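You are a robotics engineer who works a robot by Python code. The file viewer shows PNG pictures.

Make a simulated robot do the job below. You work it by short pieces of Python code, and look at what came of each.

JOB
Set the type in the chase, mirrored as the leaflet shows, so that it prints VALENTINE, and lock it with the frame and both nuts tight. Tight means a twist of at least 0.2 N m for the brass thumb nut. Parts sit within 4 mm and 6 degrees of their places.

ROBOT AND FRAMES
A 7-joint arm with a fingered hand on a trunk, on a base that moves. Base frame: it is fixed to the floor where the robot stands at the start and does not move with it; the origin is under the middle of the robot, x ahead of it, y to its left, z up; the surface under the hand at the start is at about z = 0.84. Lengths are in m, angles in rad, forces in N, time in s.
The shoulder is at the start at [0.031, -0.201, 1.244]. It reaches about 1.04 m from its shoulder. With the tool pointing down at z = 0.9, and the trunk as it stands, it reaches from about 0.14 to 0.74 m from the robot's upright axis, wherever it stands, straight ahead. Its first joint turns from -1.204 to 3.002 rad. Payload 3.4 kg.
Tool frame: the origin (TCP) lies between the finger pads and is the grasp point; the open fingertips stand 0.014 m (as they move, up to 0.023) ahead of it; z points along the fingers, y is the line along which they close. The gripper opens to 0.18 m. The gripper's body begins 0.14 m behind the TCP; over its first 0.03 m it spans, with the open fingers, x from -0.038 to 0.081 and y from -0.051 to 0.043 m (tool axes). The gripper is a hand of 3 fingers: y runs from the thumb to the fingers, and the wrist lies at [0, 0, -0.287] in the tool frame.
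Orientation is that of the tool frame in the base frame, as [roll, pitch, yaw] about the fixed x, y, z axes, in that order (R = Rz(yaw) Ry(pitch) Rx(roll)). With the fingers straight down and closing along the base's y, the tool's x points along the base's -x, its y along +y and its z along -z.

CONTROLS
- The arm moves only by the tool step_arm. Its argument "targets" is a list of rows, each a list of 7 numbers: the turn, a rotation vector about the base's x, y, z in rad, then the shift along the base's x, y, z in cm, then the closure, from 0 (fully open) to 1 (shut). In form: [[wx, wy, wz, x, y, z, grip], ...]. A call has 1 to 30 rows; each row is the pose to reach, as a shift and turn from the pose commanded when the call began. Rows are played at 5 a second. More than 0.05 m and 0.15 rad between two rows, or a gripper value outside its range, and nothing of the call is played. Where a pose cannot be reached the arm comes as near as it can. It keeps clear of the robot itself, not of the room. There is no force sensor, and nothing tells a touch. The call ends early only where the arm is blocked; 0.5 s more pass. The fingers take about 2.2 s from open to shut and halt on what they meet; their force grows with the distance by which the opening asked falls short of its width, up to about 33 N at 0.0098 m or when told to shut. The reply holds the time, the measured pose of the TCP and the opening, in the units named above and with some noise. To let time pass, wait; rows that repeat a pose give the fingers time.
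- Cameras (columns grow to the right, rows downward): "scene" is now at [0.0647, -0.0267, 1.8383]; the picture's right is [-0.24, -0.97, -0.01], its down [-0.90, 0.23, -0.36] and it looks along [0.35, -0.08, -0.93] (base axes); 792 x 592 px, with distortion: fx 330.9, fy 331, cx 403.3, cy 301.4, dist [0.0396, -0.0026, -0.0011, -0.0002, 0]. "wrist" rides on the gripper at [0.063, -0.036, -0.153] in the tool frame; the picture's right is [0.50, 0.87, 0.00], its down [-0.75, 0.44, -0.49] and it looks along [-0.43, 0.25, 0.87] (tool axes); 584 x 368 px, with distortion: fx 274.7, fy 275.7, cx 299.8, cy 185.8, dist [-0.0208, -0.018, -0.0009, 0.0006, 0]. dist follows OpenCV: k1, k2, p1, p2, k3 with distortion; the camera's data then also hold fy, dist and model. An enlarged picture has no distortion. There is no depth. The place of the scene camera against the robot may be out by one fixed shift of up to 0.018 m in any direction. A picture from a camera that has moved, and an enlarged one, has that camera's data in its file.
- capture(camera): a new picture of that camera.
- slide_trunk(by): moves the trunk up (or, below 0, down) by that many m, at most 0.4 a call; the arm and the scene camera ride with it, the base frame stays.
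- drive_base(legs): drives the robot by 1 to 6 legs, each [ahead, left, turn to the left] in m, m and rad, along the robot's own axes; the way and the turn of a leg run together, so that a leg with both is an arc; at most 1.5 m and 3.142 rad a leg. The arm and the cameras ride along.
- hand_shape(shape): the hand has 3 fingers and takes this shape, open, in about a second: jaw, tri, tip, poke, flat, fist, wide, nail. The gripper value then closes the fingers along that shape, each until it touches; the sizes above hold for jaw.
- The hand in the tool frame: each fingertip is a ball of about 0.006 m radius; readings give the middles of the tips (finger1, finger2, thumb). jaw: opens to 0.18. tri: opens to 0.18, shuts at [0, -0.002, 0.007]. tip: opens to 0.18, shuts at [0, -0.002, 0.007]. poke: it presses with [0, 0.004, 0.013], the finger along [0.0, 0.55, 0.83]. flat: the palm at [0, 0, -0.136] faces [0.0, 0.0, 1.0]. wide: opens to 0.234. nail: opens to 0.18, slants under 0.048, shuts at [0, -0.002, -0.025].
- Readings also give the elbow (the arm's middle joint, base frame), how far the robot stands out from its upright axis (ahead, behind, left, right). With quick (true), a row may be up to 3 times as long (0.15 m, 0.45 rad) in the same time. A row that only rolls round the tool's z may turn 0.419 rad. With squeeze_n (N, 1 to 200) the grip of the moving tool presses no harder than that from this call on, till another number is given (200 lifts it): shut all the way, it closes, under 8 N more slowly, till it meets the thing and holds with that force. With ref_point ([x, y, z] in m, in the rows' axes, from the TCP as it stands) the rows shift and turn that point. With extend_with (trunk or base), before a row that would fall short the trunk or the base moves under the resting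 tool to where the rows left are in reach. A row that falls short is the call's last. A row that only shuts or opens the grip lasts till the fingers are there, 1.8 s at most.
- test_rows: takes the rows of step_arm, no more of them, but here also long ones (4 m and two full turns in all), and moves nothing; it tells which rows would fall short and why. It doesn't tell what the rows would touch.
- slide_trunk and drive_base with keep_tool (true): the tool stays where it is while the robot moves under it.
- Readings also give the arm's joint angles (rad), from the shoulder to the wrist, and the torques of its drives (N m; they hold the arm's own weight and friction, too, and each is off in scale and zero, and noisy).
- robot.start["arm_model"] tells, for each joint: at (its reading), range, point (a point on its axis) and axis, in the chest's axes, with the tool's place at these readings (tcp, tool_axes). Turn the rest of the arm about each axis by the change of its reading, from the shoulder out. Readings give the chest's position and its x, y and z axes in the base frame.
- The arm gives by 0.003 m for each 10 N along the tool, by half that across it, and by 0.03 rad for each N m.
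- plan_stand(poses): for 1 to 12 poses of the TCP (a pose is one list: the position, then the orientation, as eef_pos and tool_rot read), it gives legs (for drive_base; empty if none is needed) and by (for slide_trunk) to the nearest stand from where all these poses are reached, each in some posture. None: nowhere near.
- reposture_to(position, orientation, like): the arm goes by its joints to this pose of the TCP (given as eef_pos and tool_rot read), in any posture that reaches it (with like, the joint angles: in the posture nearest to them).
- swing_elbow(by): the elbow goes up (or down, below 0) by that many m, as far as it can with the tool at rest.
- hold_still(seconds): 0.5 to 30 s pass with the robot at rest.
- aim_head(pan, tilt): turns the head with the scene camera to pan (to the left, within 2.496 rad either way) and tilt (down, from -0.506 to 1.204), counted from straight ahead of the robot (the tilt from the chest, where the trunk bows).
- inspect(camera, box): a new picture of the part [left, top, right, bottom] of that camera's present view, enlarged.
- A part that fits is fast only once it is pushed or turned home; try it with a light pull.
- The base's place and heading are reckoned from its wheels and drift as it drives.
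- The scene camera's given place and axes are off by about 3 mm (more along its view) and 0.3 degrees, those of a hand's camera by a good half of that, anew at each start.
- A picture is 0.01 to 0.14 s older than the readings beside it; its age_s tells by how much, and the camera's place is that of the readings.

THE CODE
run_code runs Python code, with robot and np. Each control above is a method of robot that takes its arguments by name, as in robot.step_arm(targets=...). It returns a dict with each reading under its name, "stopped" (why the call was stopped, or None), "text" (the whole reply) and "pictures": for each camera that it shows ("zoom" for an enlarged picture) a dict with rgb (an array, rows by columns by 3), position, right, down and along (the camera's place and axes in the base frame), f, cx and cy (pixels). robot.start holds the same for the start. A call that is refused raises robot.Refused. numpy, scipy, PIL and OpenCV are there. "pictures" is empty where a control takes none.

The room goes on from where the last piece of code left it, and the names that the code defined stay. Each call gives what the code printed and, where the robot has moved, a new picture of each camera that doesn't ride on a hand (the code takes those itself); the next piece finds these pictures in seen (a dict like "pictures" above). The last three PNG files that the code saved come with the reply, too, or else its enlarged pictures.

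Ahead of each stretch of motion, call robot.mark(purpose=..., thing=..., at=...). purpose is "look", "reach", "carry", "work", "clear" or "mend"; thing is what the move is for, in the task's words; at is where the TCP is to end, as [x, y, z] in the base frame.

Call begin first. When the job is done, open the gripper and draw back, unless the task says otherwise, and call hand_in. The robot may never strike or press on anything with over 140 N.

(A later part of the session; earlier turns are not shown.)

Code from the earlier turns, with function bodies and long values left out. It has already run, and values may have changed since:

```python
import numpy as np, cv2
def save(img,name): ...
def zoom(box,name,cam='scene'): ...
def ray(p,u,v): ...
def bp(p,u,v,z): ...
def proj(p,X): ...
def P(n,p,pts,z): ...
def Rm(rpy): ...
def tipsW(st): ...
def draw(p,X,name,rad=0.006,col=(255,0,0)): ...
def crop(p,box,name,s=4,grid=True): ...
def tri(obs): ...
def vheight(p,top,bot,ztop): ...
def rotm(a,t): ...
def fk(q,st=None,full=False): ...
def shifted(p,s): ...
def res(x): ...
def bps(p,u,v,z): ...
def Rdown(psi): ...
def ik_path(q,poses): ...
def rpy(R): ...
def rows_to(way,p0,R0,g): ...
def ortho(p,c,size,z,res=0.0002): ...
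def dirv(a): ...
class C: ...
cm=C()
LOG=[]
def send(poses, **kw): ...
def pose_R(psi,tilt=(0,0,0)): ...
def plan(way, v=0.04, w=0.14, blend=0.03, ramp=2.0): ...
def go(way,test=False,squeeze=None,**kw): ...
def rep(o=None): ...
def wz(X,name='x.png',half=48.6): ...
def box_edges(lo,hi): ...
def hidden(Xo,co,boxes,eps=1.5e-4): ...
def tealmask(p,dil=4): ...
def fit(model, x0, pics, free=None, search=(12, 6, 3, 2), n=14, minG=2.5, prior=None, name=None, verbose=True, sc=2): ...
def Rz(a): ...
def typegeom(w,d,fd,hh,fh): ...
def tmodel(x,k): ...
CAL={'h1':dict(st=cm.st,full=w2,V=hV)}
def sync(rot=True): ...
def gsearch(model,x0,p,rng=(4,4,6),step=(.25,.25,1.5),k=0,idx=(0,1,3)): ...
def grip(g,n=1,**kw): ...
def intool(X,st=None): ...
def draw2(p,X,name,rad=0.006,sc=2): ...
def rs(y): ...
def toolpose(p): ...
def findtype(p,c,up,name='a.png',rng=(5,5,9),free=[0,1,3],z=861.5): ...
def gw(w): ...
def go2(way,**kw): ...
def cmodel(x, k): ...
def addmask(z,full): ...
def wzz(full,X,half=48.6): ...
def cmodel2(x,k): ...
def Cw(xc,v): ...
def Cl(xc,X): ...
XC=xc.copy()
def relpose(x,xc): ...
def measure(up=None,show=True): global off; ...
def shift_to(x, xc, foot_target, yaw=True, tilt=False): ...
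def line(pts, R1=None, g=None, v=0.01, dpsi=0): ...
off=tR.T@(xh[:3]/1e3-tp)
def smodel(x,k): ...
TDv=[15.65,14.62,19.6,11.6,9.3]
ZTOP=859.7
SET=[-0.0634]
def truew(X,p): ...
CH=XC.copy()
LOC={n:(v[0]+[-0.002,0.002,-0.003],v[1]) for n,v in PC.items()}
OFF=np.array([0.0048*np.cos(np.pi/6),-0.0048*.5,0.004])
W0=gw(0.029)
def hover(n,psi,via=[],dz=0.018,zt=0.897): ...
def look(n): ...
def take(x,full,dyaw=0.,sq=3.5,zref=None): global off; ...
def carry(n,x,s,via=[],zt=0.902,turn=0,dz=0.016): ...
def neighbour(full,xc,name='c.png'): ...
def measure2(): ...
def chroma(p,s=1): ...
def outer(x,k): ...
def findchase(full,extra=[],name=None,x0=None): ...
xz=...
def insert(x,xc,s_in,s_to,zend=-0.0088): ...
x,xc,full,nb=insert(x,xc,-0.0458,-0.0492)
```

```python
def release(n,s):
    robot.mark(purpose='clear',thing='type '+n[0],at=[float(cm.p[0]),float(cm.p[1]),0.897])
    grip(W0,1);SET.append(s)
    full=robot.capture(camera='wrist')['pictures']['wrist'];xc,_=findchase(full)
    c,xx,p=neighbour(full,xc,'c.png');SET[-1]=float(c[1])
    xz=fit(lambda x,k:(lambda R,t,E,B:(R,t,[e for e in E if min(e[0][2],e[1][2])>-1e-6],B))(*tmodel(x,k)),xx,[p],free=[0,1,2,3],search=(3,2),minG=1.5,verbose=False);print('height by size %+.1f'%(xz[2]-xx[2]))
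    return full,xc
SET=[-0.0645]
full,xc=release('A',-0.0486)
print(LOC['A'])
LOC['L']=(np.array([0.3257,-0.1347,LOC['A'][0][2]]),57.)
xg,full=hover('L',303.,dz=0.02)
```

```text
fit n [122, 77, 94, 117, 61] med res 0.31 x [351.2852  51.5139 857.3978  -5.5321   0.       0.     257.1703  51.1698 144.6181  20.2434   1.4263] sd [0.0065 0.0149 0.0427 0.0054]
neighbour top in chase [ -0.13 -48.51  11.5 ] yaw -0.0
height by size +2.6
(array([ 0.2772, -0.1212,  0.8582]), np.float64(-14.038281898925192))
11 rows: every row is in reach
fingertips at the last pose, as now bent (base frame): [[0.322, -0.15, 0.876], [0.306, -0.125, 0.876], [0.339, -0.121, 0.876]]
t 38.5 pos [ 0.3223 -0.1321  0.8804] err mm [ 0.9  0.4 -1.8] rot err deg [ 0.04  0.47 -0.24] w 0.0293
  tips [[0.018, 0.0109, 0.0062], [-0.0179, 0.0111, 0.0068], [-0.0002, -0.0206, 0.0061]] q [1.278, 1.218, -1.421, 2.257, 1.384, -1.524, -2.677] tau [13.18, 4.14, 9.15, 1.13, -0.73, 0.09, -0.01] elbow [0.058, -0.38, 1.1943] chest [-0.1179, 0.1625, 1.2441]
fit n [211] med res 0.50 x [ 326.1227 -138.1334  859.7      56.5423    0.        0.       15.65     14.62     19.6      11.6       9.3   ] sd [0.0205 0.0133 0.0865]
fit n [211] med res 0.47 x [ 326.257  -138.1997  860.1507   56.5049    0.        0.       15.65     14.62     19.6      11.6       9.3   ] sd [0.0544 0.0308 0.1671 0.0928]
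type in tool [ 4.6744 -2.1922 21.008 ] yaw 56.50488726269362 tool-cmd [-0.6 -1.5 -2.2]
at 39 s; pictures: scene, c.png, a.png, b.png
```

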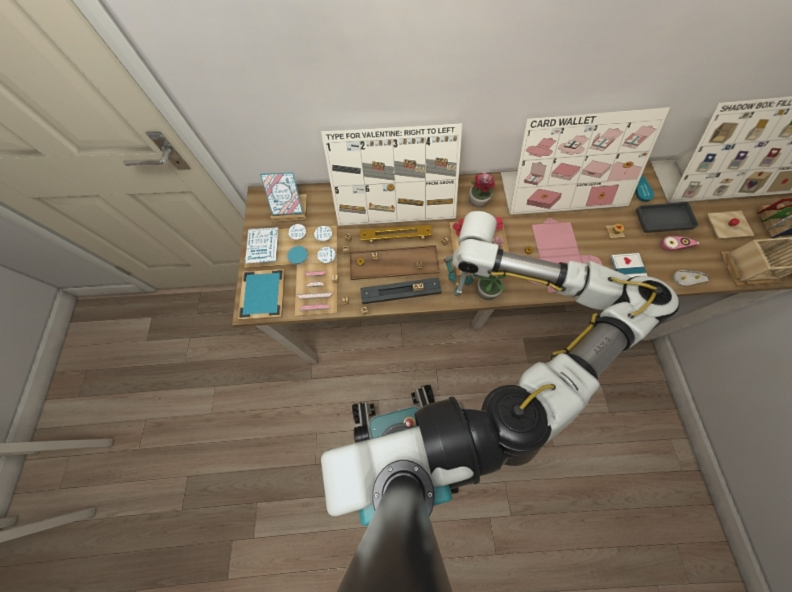

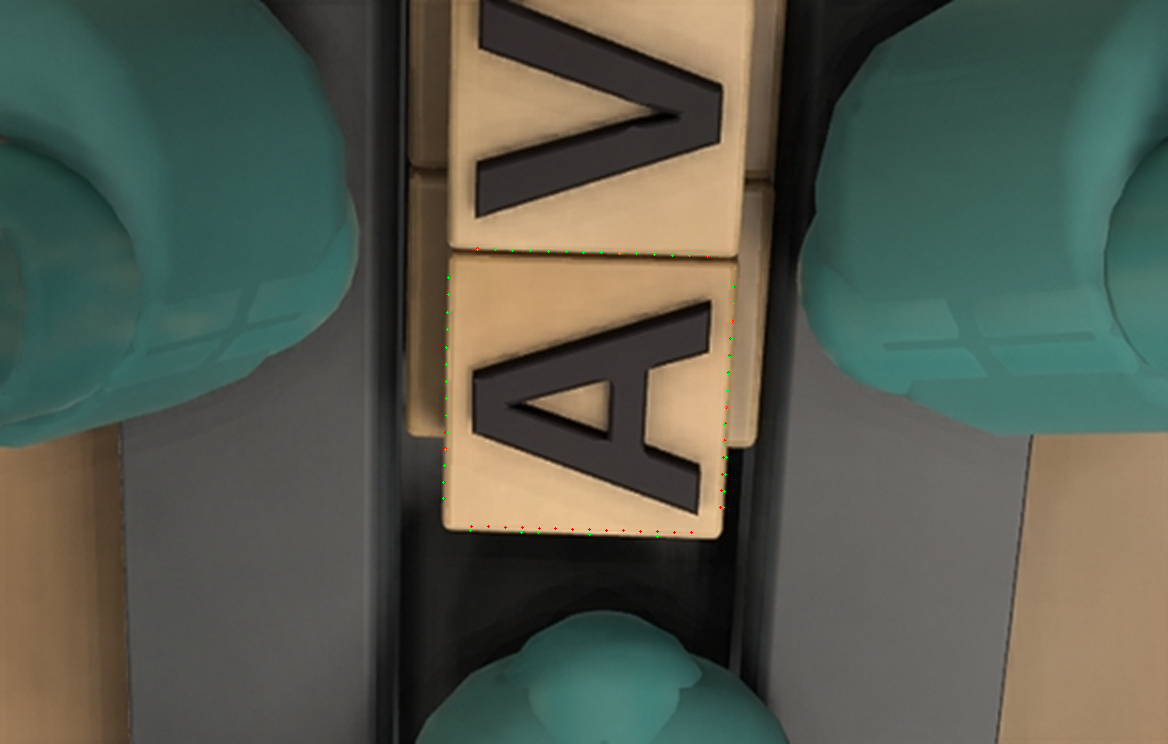

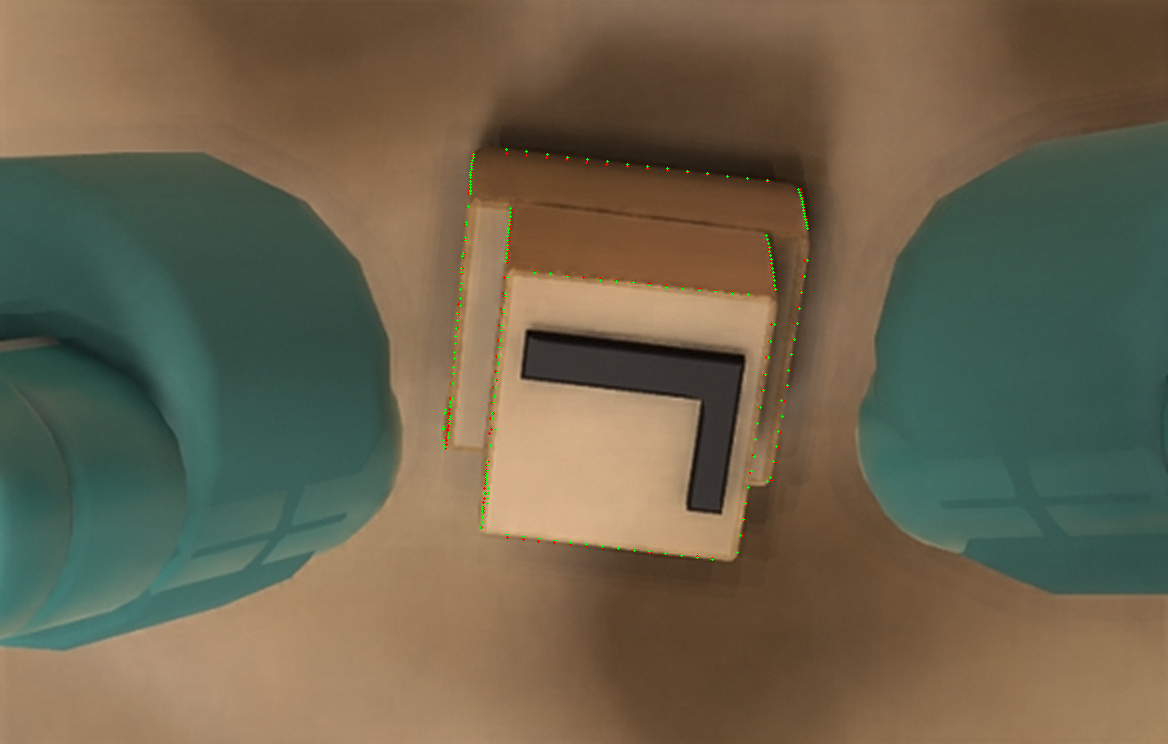

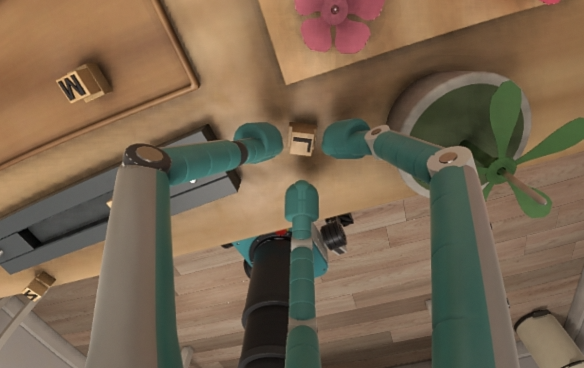

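```python
xh,full=take(xg,full,dyaw=5.)
s_=zoom([440,250,520,310],'b.png')
```

```text
step [ -0.0331  -0.4284 -17.2335] -1.1623512608157398
t 40.5 pos [ 0.323  -0.1333  0.8639] err mm [ 1.6 -0.4 -1.1] rot err deg [ 0.06  0.34 -0.22] w 0.0151
  tips [[0.0107, 0.0087, 0.0067], [-0.0066, 0.0043, 0.0061], [0.0001, -0.0137, 0.0071]] q [1.246, 1.213, -1.435, 2.243, 1.349, -1.496, -2.663] tau [13.54, 4.41, 9.13, 1.41, -0.59, -0.03, -0.02] elbow [0.0541, -0.3821, 1.1883] chest [-0.1179, 0.1625, 1.2441]
fit n [89] med res 0.31 x [ 324.4895 -137.5356  860.9457   54.0363    0.2722   -0.026    15.65     14.62     19.6      11.6       9.3   ] sd [0.021  0.0182 0.0964 0.1363 0.1151]
in hand [ 2.9065 -1.4016  4.0029]
at 41 s; pictures: scene, a.png, b.png
```

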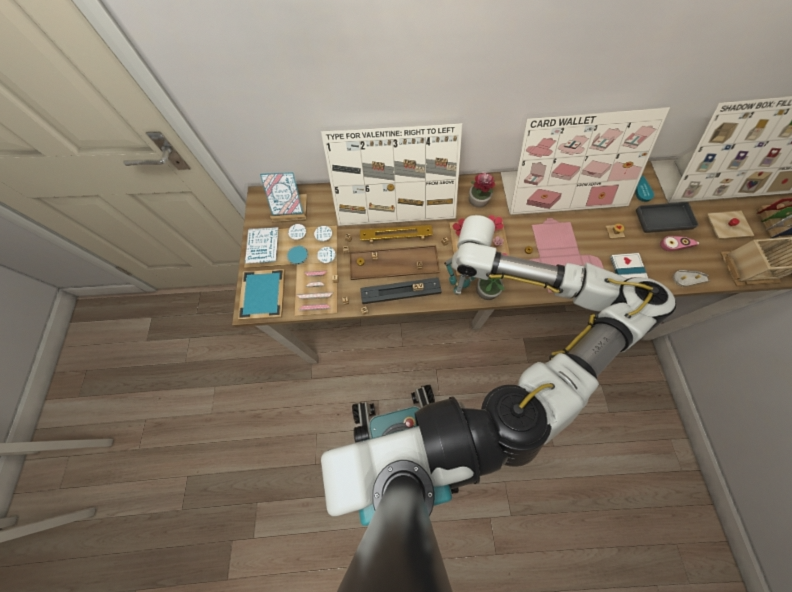

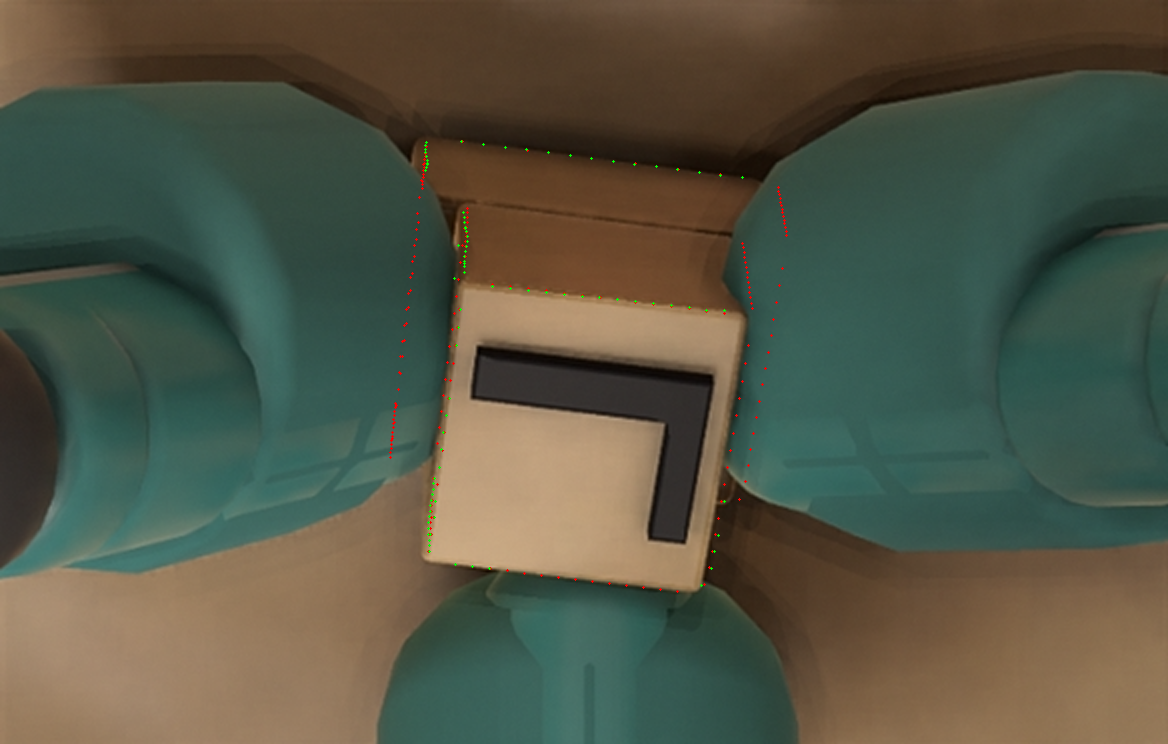

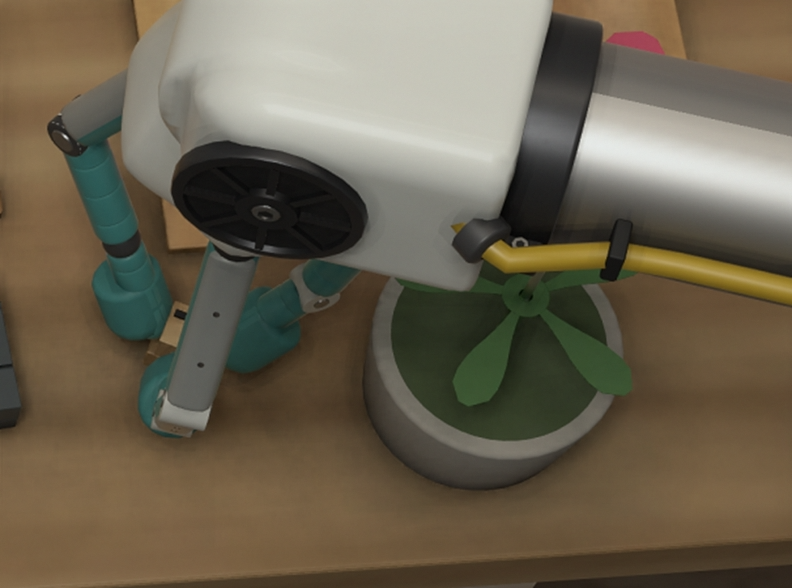

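```python
x,xc,full,nb=carry('L',xh,SET[-1]+0.0159)
```

```text
11 rows: every row is in reach
fingertips at the last pose, as now bent (base frame): [[0.336, 0.02, 0.889], [0.348, 0.034, 0.89], [0.36, 0.02, 0.889]]
t 43.3 pos [0.3476 0.0273 0.8952] err mm [-0.   0.7 -1.7] rot err deg [ 0.15  0.16 -0.07] w 0.0143
  tips [[0.0121, 0.007, 0.0075], [-0.0077, 0.0041, 0.0063], [0.0001, -0.0137, 0.0071]] q [1.311, 0.829, -1.408, 2.201, 1.375, -1.644, -1.307] tau [17.75, 2.85, 9.46, 1.94, -0.75, 0.06, -0.05] elbow [0.173, -0.294, 1.167] chest [-0.1166, 0.1636, 1.2459]
fit n [64] med res 0.30 x [347.5385  21.9827 892.3428  -0.8563  -0.6333  -1.7161  15.65    14.62    19.6     11.6      9.3   ] sd [0.0242 0.0194 0.1234 0.0782 0.2079]
in hand [ 3.7065 -1.6019  4.0025] tool by cam - cmd [ 0.2 -0.6 -0.6]
fit n [102, 60, 115, 105] med res 0.24 x [351.4601  52.6862 856.5327  -5.4524   0.       0.     257.1703  51.1698 144.6181  20.2434   1.4263] sd [0.0088 0.0889 0.078  0.0087]
foot in chase mm [ -0.34 -31.11  14.92] top [ -0.99 -30.94  35.81] rot [-0.54 -1.75  4.6 ]
depth by size -0.3 mm
neighbour top in chase [  0.21 -47.77  11.5 ] yaw 0.5
at 43 s; pictures: scene, a.png, b.png, c.png
```

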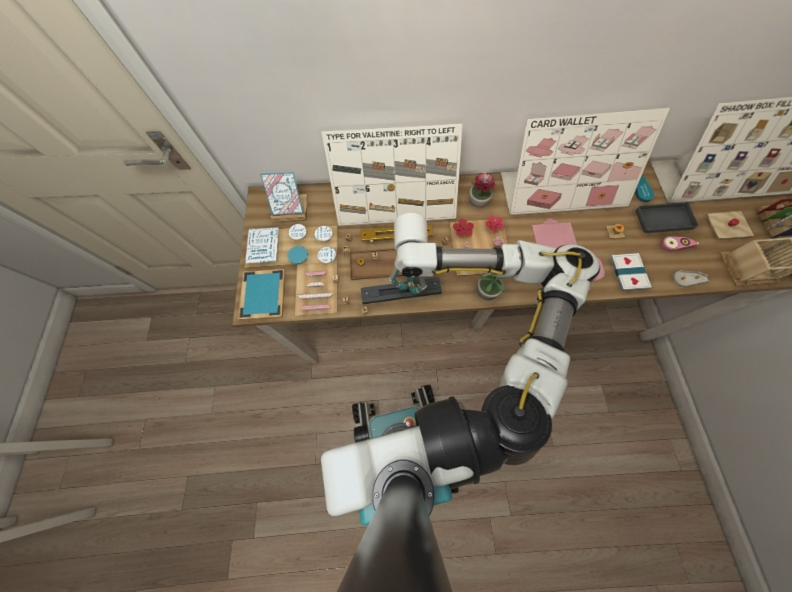

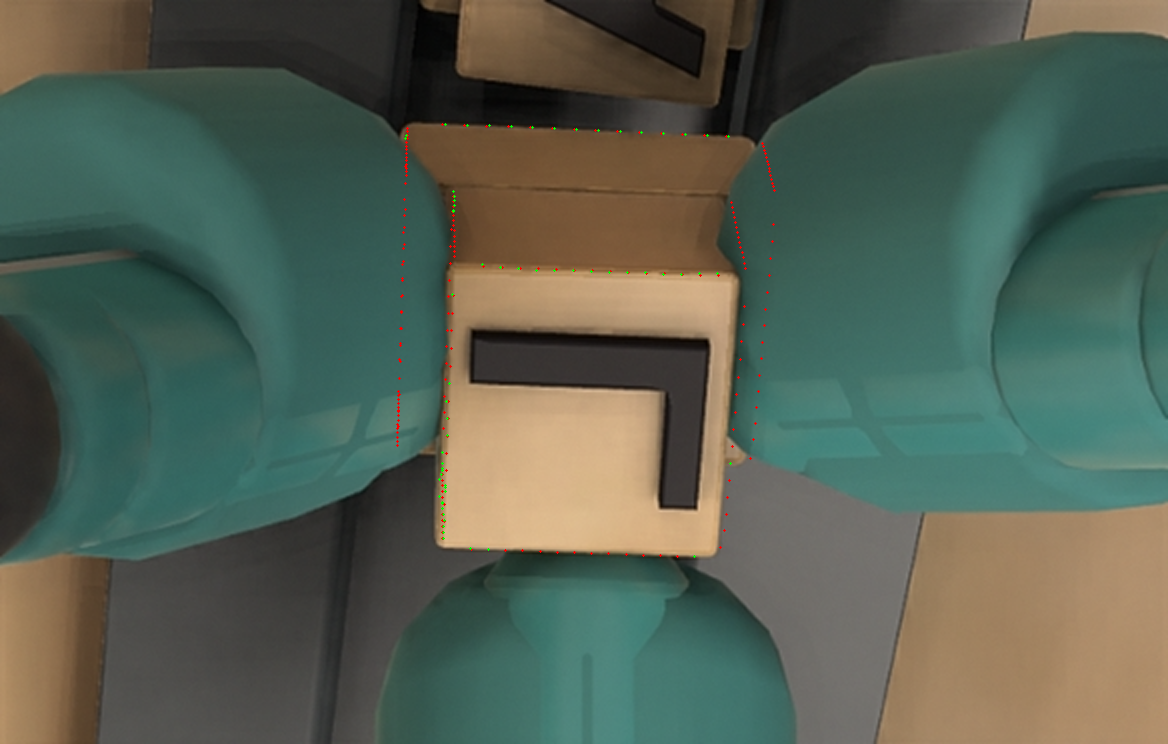

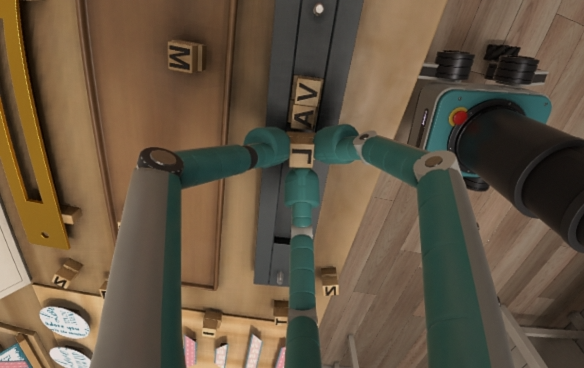

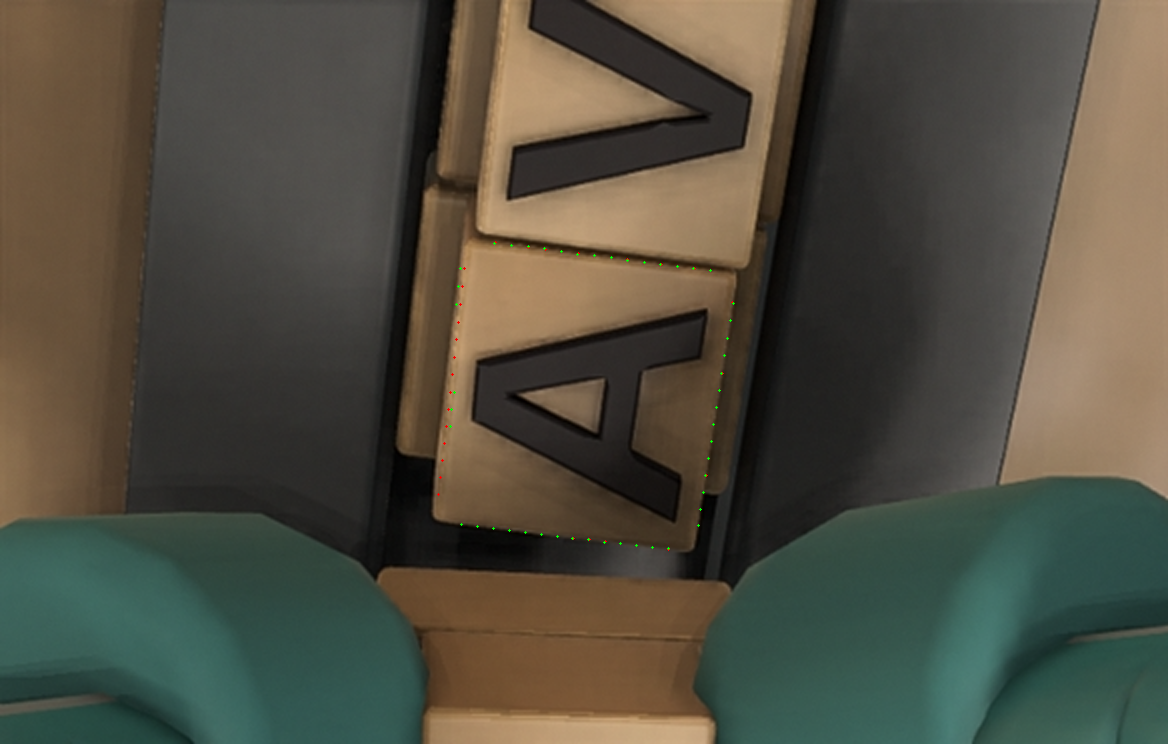

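```python
c=Cw(xc,[0,-.0645,.0115]);pv=wzz(full,c-[0,0,.003]);save(pv['rgb'],'b.png')
def topm(x,k):
    R,t,E,B=tmodel(x,k);return R,t,[e for e in E if min(e[0][2],e[1][2])>-x[9]/1e3-1e-6],B
xv=gsearch(topm,np.r_[c*1e3,xc[3],0,0,TDv],pv,rng=(2,2.5,3),step=(.15,.15,1.5))
xv=fit(topm,xv,[pv],free=[0,1,2,3,4,5],search=(4,3,2),name=['a.png'],minG=1.5);relpose(xv,xc)
s_=zoom([395,265,450,305],'c.png')
for o in LOG[-4:]: print(o['time_s'],o['eef_pos'])
```

```text
fit n [137] med res 0.34 x [345.3407 -11.2264 870.1276  -5.253   -3.9826   0.6404  15.65    14.62    19.6     11.6      9.3   ] sd [0.0212 0.046  0.241  0.0968 0.4081 0.1379]
foot in chase mm [ -0.11 -65.67  -7.25] top [ -0.02 -64.2   13.59] rot [-4.02  0.27  0.2 ]
35.8 [0.347, 0.0083, 0.8714]
38.5 [0.3223, -0.1321, 0.8804]
40.5 [0.323, -0.1333, 0.8639]
43.3 [0.3476, 0.0273, 0.8952]
at 43 s; pictures: b.png, a.png, c.png
```

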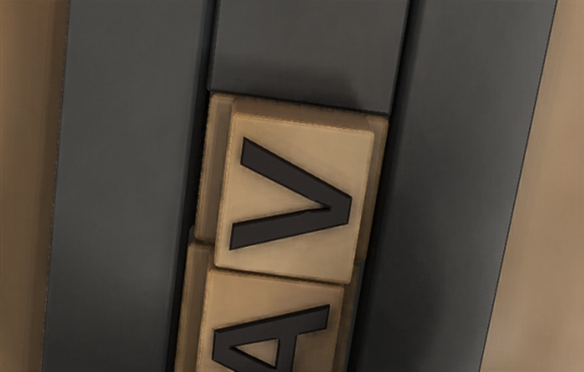

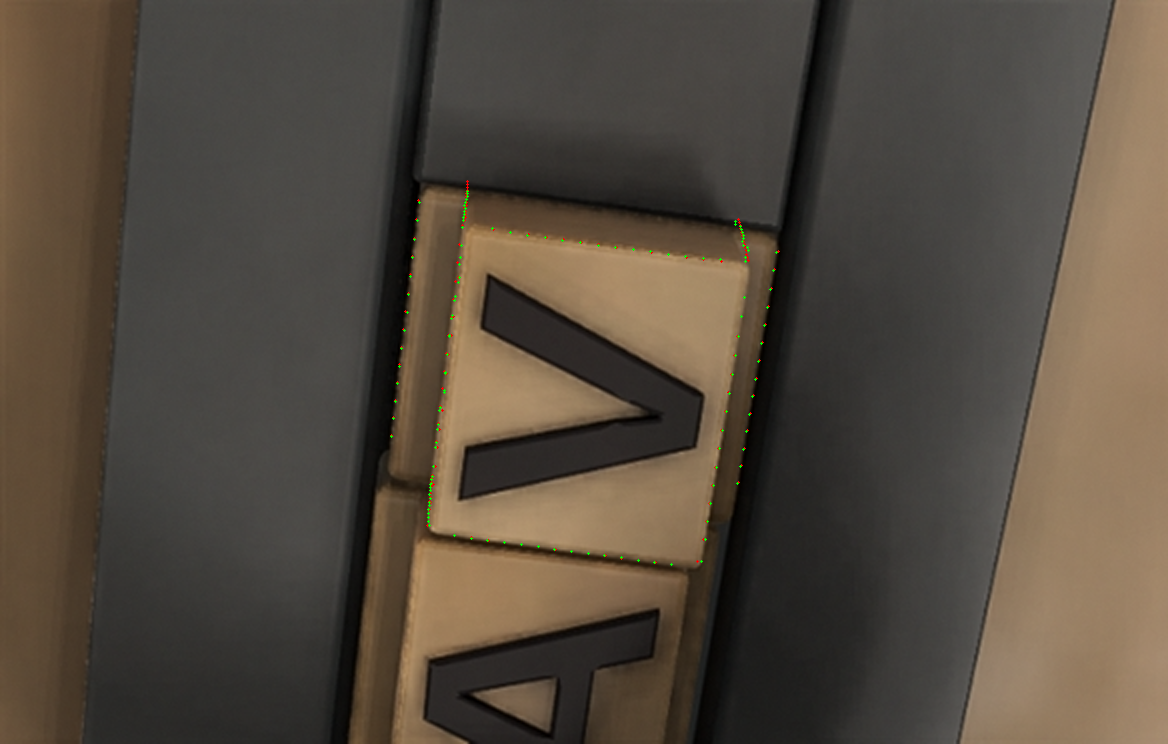

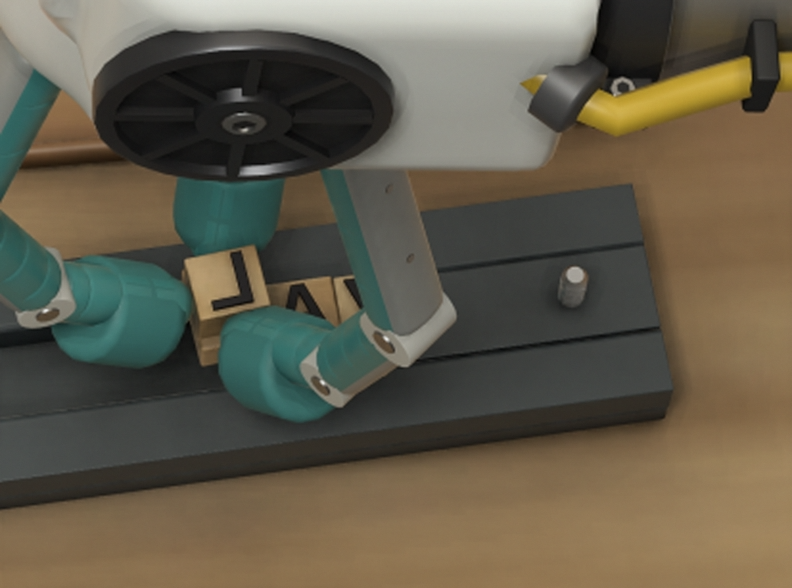

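```python
_tm=tealmask
def tealmask(p,dil=4):
    if p.get('nomask'): return np.zeros(p['rgb'].shape[:2],bool)
    return _tm(p,dil)
def heldfit(p,x,name='a.png',free=[0,1,3,4,5],inslot=False):
    q=dict(p,nomask=True);q.pop('mask',None)
    def m(x,k):
        R,t,E,B=tmodel(x,k);top=[e for e in E if min(e[0][2],e[1][2])>-1e-6]
        return (R,t,top,B) if k==0 else (R,t,[e for e in E if min(e[0][2],e[1][2])<-1e-6],B)
    x=fit(m,x,[q],free=[0,1,3],search=(6,4),minG=3,verbose=False)
    if inslot: return fit(m,x,[q],free=[0,1,3],search=(3,2),minG=2,name=[name])
    return fit(m,x,[q,p],free=free,search=(4,3,2),minG=1.5,name=[name],prior=lambda x:np.array([x[4],x[5]])*.8)
def measure(up=None,show=True,inslot=False):
    global off
    full=robot.capture(camera='wrist')['pictures']['wrist'];tp,tR=toolpose(full);c=tp+tR@off
    p=wzz(full,c-[0,0,.008]);x=np.r_[c*1e3,XC[3] if up is None else up,0,0,TDv]
    q=dict(p,nomask=True);q.pop('mask')
    x=gsearch(lambda x,k:(lambda R,t,E,B:(R,t,[e for e in E if min(e[0][2],e[1][2])>-1e-6],B))(*tmodel(x,k)),x,q,rng=(1.8,1.8,7.5),step=(.15,.15,1.5))
    x=heldfit(p,x,inslot=inslot)
    off=tR.T@(x[:3]/1e3-tp);print('in hand',off*1e3,'tool by cam - cmd',((truew(tp,full)-cm.p)*1e3).round(1))
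    xc,pics=findchase(full)
    return x,xc,full,p
def measure2(inslot=False):
    x,xc,full,p=measure(inslot=inslot);relpose(x,xc);save(full['rgb'],'b.png')
    nb=neighbour(full,xc)
    return x,xc,full,nb
def insert(x,xc,s_in,s_to,zend=-0.0088):
    P0,R1,dp=shift_to(x,xc,[0,s_in,0.004]);P1,_,_=shift_to(x,xc,[0,s_in,-0.0045]);P2,_,_=shift_to(x,xc,[0,(s_in+s_to)/2,zend+.0008]);P3,_,_=shift_to(x,xc,[0,s_to,zend])
    g=cm.g;rows=[np.r_[P0[:2],cm.p[2]-.002],P0+[0,0,.003],(P0+P1)/2,P1,P2,P3]
    send([(q,R1,g) for q in rows]);cm.psi+=dp;rep()
    return measure2(True)
TDv=[15.8,14.75,19.6,11.6,9.3]
x,xc,full,nb=measure2()
x,xc,full,nb=insert(x,xc,nb[0][1]+0.0159+0.0018,-0.0485+0.0159-0.0009)
```

```text
fit n [47, 32] med res 0.25 x [347.9219  21.7212 892.3428  -0.5249   0.3185  -1.1198  15.8     14.75    19.6     11.6      9.3   ] sd [0.0159 0.0222 0.113  0.1018 0.1423]
in hand [ 3.7597 -2.063   3.9999] tool by cam - cmd [ 0.9  1.1 -1.8]
fit n [101, 61, 115, 105] med res 0.25 x [351.4614  52.6741 856.5438  -5.4503   0.       0.     257.1703  51.1698 144.6181  20.2434   1.4263] sd [0.0088 0.0898 0.079  0.0088]
foot in chase mm [ -0.19 -30.99  14.9 ] top [ -0.58 -31.15  35.8 ] rot [ 0.38 -1.1   4.93]
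neighbour top in chase [  0.29 -48.07  11.5 ] yaw 0.3
t 45.1 pos [0.348  0.0245 0.8728] err mm [ 0.1  0.4 -0.4] rot err deg [ 0.35  0.23 -0.07] w 0.0152
  tips [[0.0115, 0.0066, 0.007], [-0.0072, 0.0052, 0.0063], [0.0001, -0.0137, 0.0071]] q [1.267, 0.831, -1.424, 2.187, 1.325, -1.613, -1.239] tau [17.31, 3.81, 8.99, 1.39, -0.74, -0.31, -0.07] elbow [0.167, -0.2957, 1.1538] chest [-0.1166, 0.1638, 1.2459]
fit n [48] med res 0.46 x [345.6378  18.9277 870.1372  -4.8244   0.       0.      15.8     14.75    19.6     11.6      9.3   ] sd [0.0205 0.0229 0.2076]
in hand [ 3.1279 -1.7077  4.0034] tool by cam - cmd [-1.2  0.  -0.3]
fit n [70, 76, 126, 106] med res 0.27 x [349.3826  51.3509 857.4626  -5.3975   0.       0.     257.1703  51.1698 144.6181  20.2434   1.4263] sd [0.0103 0.0977 0.0558 0.0071]
foot in chase mm [ -0.68 -32.63  -8.23] top [ -0.68 -32.63  12.67] rot [0.   0.   0.57]
neighbour top in chase [  0.26 -48.39  11.5 ] yaw 0.0
at 45 s; pictures: scene, a.png, b.png, c.png
```

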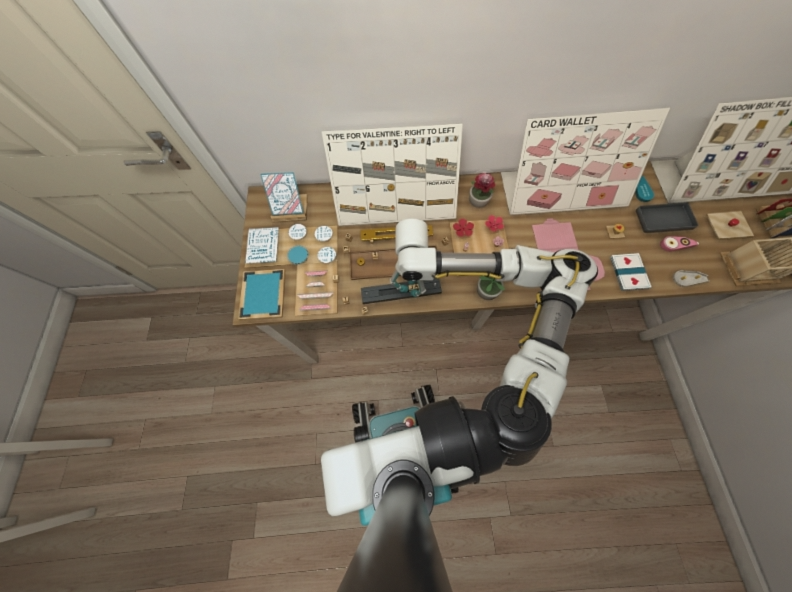

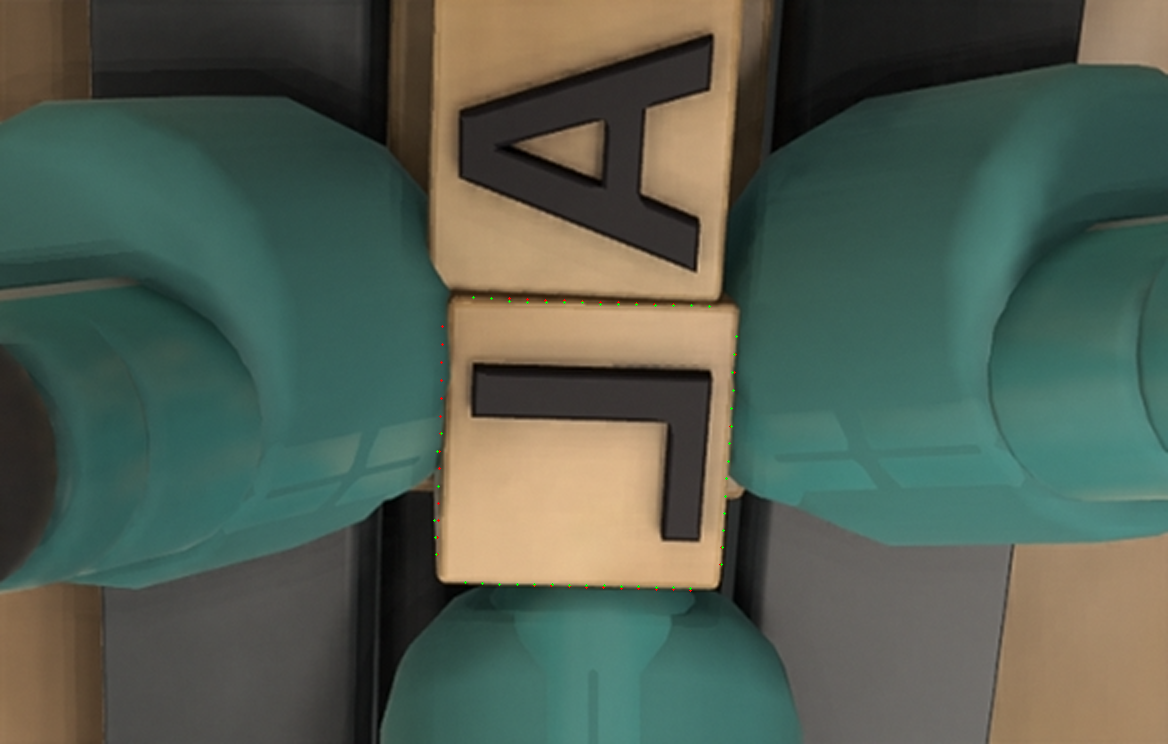

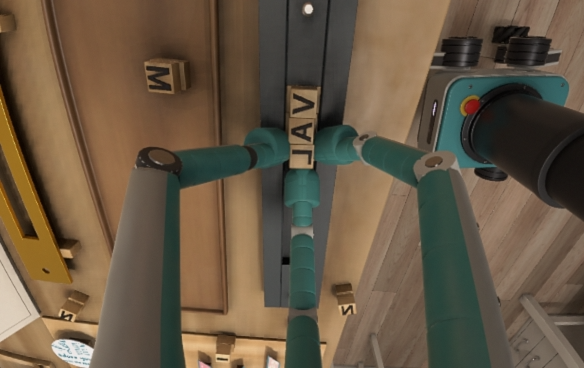

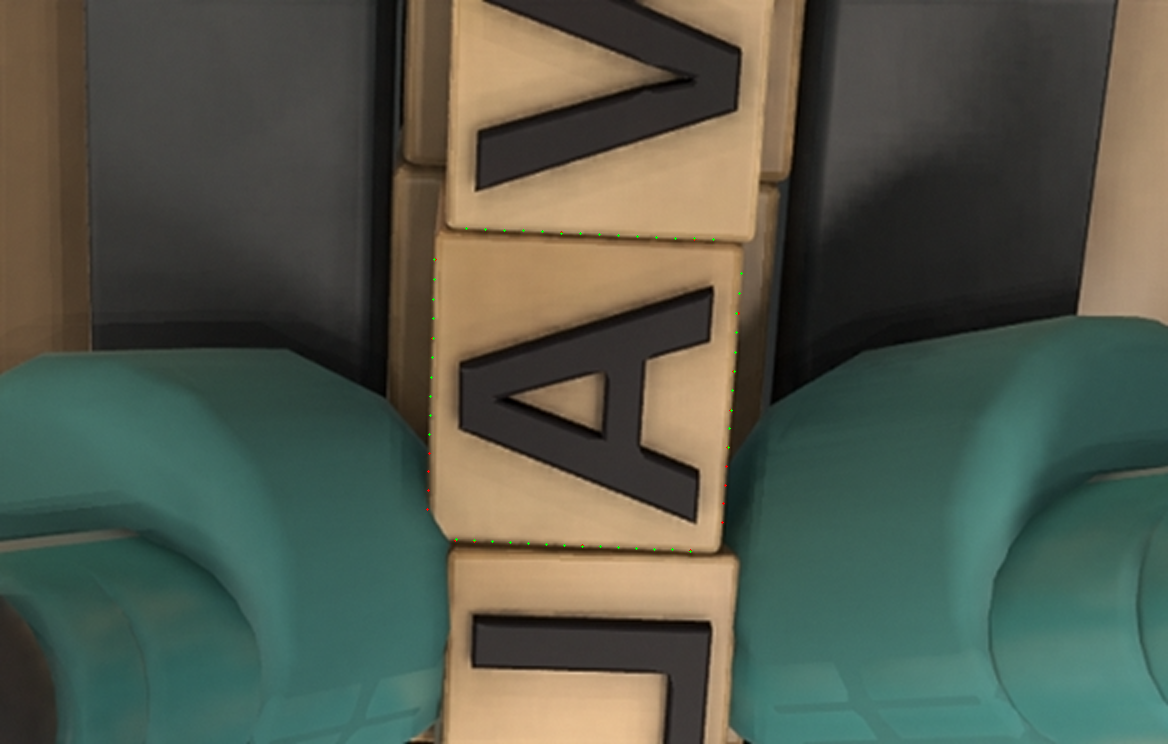

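```python
def travel(Hh,psi,g,zt,via=[],rise=0.022,fall=0.012,**kw):
    # straight up, across, straight down: one flowing call
    p0,psi0=cm.p.copy(),cm.psi
    head=[np.r_[p0+[0,0,rise*f],psi0,cm.g] for f in(.25,.7)]
    cm.p=p0+[0,0,rise*.7]
    way=[(np.r_[p0[:2],zt],psi0,g)]+via+[(np.r_[Hh[:2],max(zt,Hh[2]+fall)],psi,g),(Hh+[0,0,fall*.35],psi,g)]
    Q=plan(way,blend=.015,ramp=1.5,**kw);cm.p=p0
    Q=np.array(head+list(Q)+[np.r_[Hh,psi,g]])
    idx=np.unique(np.linspace(0,len(Q)-1,min(30,len(Q))).round().astype(int))
    t=robot.test_rows(targets=[[0,0,float(np.radians(q[3]-psi0))]+[float(v) for v in(q[:3]-p0)*100]+[float(q[4])] for q in Q[idx]])['text']
    print(len(Q),'rows:',t.split('\n')[0])
    if 'every row is in reach' not in t: return None
    return Q
def play(Q,**kw):
    o=send([(q[:3],pose_R(q[3]),q[4]) for q in Q],**kw);cm.psi=Q[-1,3];return o
def hover(n,psi,via=[],dz=0.018,zt=0.91,w=0.029):
    X,up=LOC[n];G=X-Rdown(psi)@OFF;Hh=G+[0,0,dz]
    Q=travel(Hh,psi,gw(w),zt,via)
    if Q is None: return None,None
    robot.mark(purpose='reach',thing='type '+n[0],at=[float(v) for v in G])
    play(Q);rep();return look(n)
def carry(n,x,s,via=[],zt=0.917,turn=0,dz=0.017):
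    dpsi=(CH[3]-x[3]+180)%360-180+turn;psi=cm.psi+dpsi
    Tt=Cw(CH,[0,s+.003,dz+.0209])-Rdown(psi)@off
    Q=travel(Tt,psi,cm.g,zt,via,rise=.035)
    if Q is None: return None,None,None,None
    robot.mark(purpose='carry',thing='type '+n[0],at=[float(Tt[0]),float(Tt[1]-.003),0.872])
    play(Q);rep()
    return measure2()
SET[-1]=-0.0485
full,xc=release('L',-0.0326)
# refine the far letters from this resting pose
for n,up in [('N2',96.7),('N1',50.5),('I',-11)]:
    X=LOC[n][0];p=wzz(full,X-[0,0,.01])
    try:
        xx=findtype(p,X,up,name=None,rng=(6,6,6),z=ZTOP);print(n,truew(xx[:3]/1e3,full),X)
    except Exception as e: print(n,e)
xx=findtype(CAL['h1']['E1'],LOC['E1'][0],195.3,name=None,rng=(6,6,6),z=ZTOP);print(truew(xx[:3]/1e3,CAL['h1']['E1']),LOC['E1'])
LOC['E1']=(truew(xx[:3]/1e3,CAL['h1']['E1']),xx[3])
xg,full=hover('E1',xx[3]-120,dz=0.024,w=0.026)
```

```text
fit n [76, 91, 125, 107] med res 0.27 x [350.2626  52.1626 857.5214  -5.3632   0.       0.     257.1703  51.1698 144.6181  20.2434   1.4263] sd [0.0102 0.1004 0.056  0.0073]
neighbour top in chase [ -0.21 -32.39  11.5 ] yaw 0.3
height by size +0.8
fit n [162] med res 0.40 x [309.6086 181.8337 859.7     98.5357   0.       0.      15.8     14.75    19.6     11.6      9.3   ] sd [0.0169 0.0344 0.1356]
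N2 [0.3104 0.1835 0.8585] [0.3128 0.1802 0.8585]
fit n [188] med res 0.41 x [587.8701 184.2266 859.7     51.9474   0.       0.      15.8     14.75    19.6     11.6      9.3   ] sd [0.0373 0.0378 0.1079]
N1 [0.5887 0.1859 0.8585] [0.5892 0.1807 0.8585]
fit n [175] med res 0.48 x [441.6156 253.0165 859.7    -16.2006   0.       0.      15.8     14.75    19.6     11.6      9.3   ] sd [0.0259 0.0717 0.1355]
I [0.4424 0.2546 0.8585] [0.4453 0.2518 0.8585]
fit n [197] med res 0.34 x [ 498.0902 -139.6432  859.7     197.9463    0.        0.       15.8      14.75     19.6      11.6       9.3   ] sd [0.0109 0.0154 0.0891]
[ 0.4977 -0.1414  0.8585] (array([ 0.4943, -0.1387,  0.8585]), 195.3)
25 rows: every row is in reach
t 51.8 pos [ 0.5007 -0.1468  0.8851] err mm [ 1.5 -0.8 -1.4] rot err deg [-0.34  0.04 -0.08] w 0.0254
  tips [[0.017, 0.0103, 0.0072], [-0.0166, 0.0099, 0.0075], [0.0007, -0.0195, 0.0067]] q [1.255, 0.845, -1.243, 1.609, 1.333, -1.644, 0.929] tau [21.21, 3.54, 9.84, 1.53, -0.71, 0.13, -0.06] elbow [0.1626, -0.2996, 1.1593] chest [-0.1155, 0.1632, 1.2446]
fit n [166] med res 0.40 x [ 496.042  -139.6282  859.7     197.8592    0.        0.       15.8      14.75     19.6      11.6       9.3   ] sd [0.0112 0.0153 0.0888]
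fit n [168] med res 0.37 x [ 495.9377 -139.3901  860.4209  197.6398    0.        0.       15.8      14.75     19.6      11.6       9.3   ] sd [0.0211 0.0537 0.1588 0.094 ]
type in tool [ 5.2078 -4.2172 26.1622] yaw 197.639828071763 tool-cmd [-0.4 -1.  -1.1]
at 52 s; pictures: scene, c.png, a.png, b.png
```

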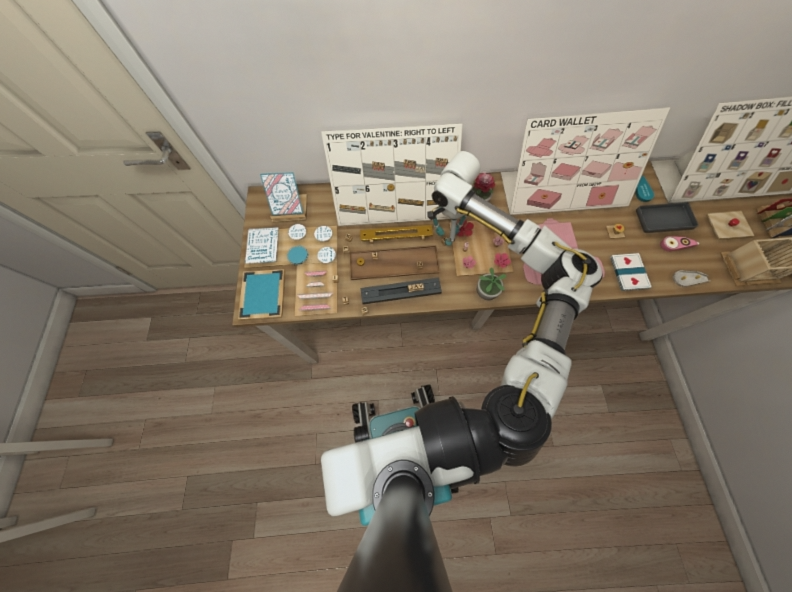

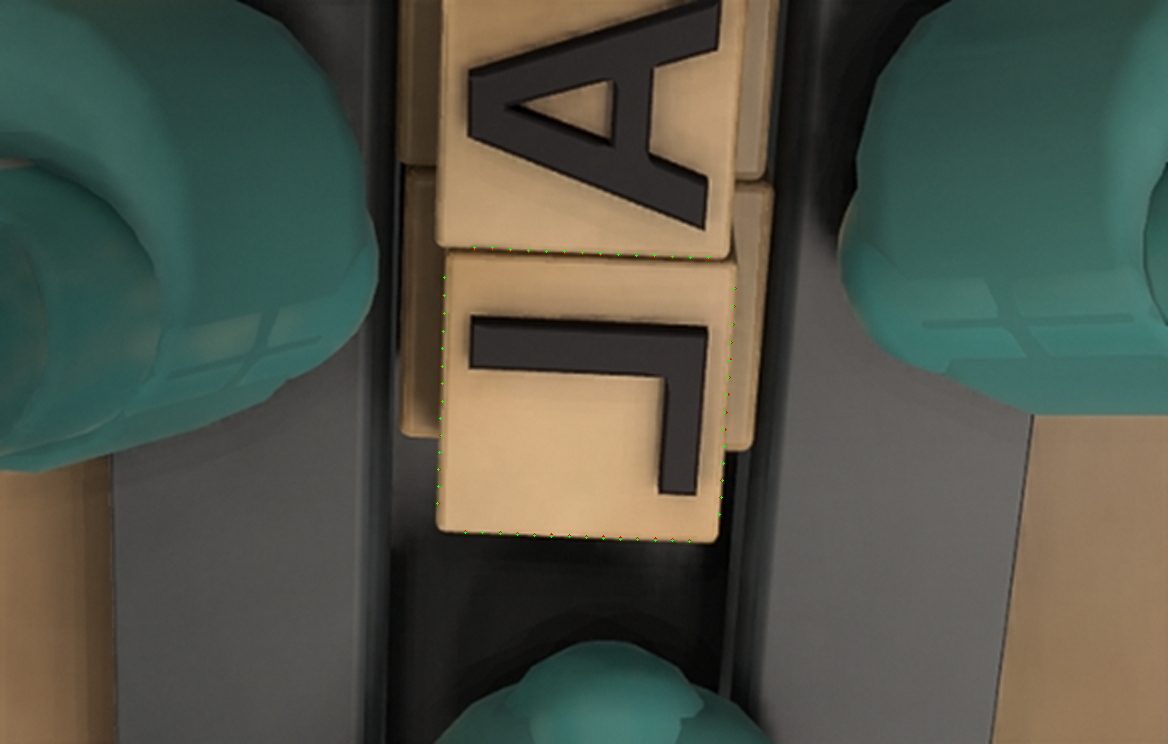

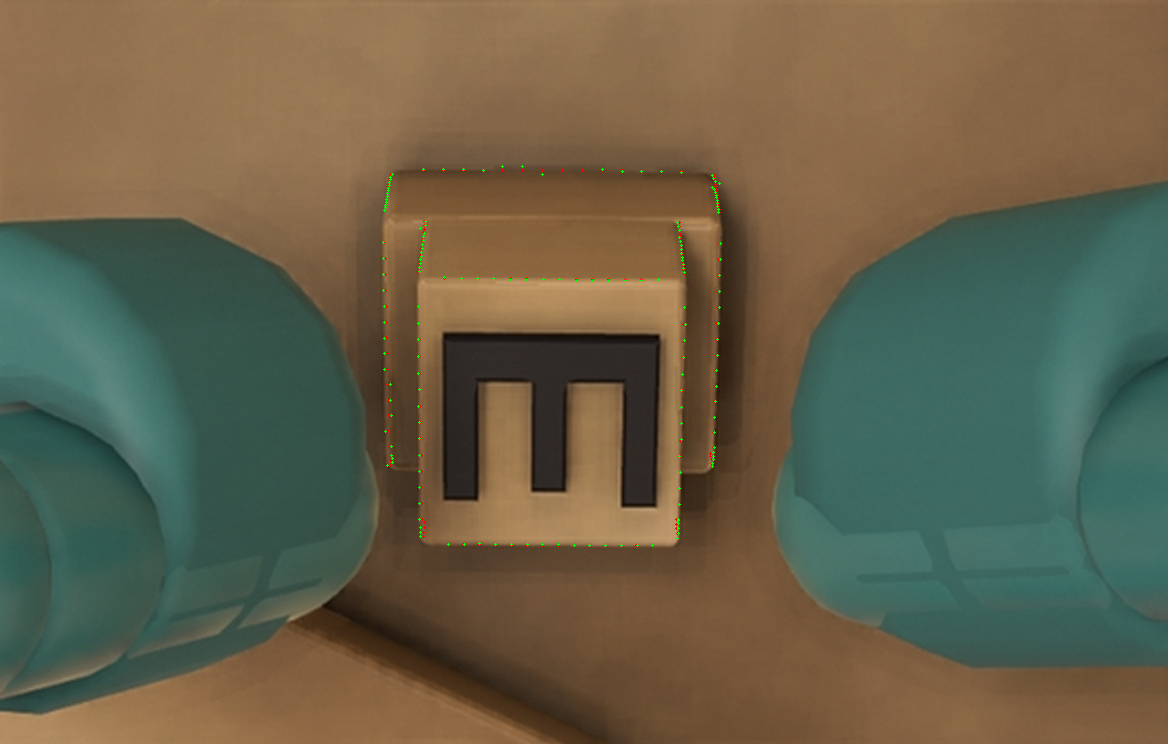

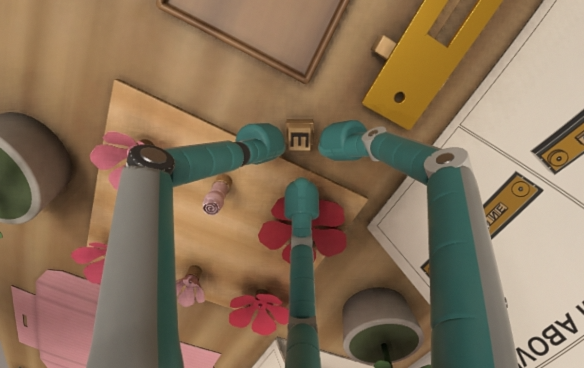

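```python
LOC['N2']=(np.array([0.3112,0.1825,0.8585]),98.);LOC['N1']=(np.array([0.5888,0.1835,0.8585]),51.5);LOC['I']=(np.array([0.4435,0.2535,0.8585]),-12.)
LOC['T']=(LOC['T'][0]+[-.0015,.002,0],-2.);LOC['E2']=(LOC['E2'][0]+[-.0005,.002,0],82.5)
def take(x,full,dyaw=0.,sq=3.5,zref=None,k=1.0):
    global off
    tp,tR=toolpose(full);X=x[:3]/1e3;o=full['position']
    z=0.5*(X[2]+(ZTOP if zref is None else zref)/1e3);X=o+(X-o)*(z-o[2])/(X[2]-o[2])
    psi_now=np.degrees(np.arctan2(tR[1,0],tR[0,0]));dp=(x[3]+240+dyaw-psi_now+180)%360-180
    dR=Rz(dp);d=X-dR@tR@(OFF*[k,k,1])-tp
    G=cm.p+d;R1=dR@cm.R;print('step',d*1e3,dp)
    send([(cm.p+d*[1,1,.25],R1,cm.g),(cm.p+d*[1,1,.7],R1,cm.g),(G,R1,cm.g),(G,R1,cm.g),(G,R1,gw(0.013))],squeeze_n=sq);cm.psi+=dp;rep()
    full=robot.capture(camera='wrist')['pictures']['wrist'];tp,tR=toolpose(full);c=tp+tR@(OFF*[.72,.72,1])
    p=wzz(full,c-[0,0,.008]);q=dict(p,nomask=True);q.pop('mask')
    x=gsearch(lambda x,k:(lambda R,t,E,B:(R,t,[e for e in E if min(e[0][2],e[1][2])>-1e-6],B))(*tmodel(x,k)),np.r_[c*1e3,x[3],0,0,TDv],q,rng=(2,2,7.5),step=(.15,.15,1.5))
    x=heldfit(p,x,name='d.png')
    off=tR.T@(x[:3]/1e3-tp);print('in hand',off*1e3)
    psi_now=np.degrees(np.arctan2(tR[1,0],tR[0,0]));rel=(psi_now-240-x[3]+180)%360-180;print('yaw in hand',rel)
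    ok=abs(x[4])<5 and abs(x[5])<5 and abs(rel)<9 and np.linalg.norm(off[:2]-[.003,-.0015])<.002 and 0.012<cm.st['width']<0.02
    x=x.copy();x[3]=psi_now-240-np.clip(rel,-2,2)   # it squares itself in the pinch once lifted
    return x,ok
xh,ok=take(xg,full,k=.85)
if ok: x,xc,full,nb=carry('E',xh,SET[-1]+0.016,turn=0)
```

```text
step [ -1.7566   1.8247 -22.5349] -0.2009916431502461
t 53.7 pos [ 0.4989 -0.144   0.8632] err mm [ 1.5  0.1 -0.8] rot err deg [-0.23  0.02 -0.22] w 0.0171
  tips [[0.0126, 0.0077, 0.0066], [-0.0084, 0.0049, 0.0058], [-0.0002, -0.0125, 0.0058]] q [1.22, 0.84, -1.25, 1.604, 1.309, -1.609, 0.937] tau [21.21, 4.69, 9.85, 1.99, -0.63, 0.01, -0.02] elbow [0.1611, -0.2991, 1.1523] chest [-0.1156, 0.1633, 1.2446]
fit n [51, 41] med res 0.27 x [ 498.8827 -141.1792  859.2578  194.4408   -0.0682    1.5876   15.8      14.75     19.6      11.6       9.3   ] sd [0.0166 0.0192 0.1296 0.1124 0.2047]
in hand [1.3787 0.213  4.0033]
yaw in hand 3.003212859082282
at 54 s; pictures: scene, d.png
```

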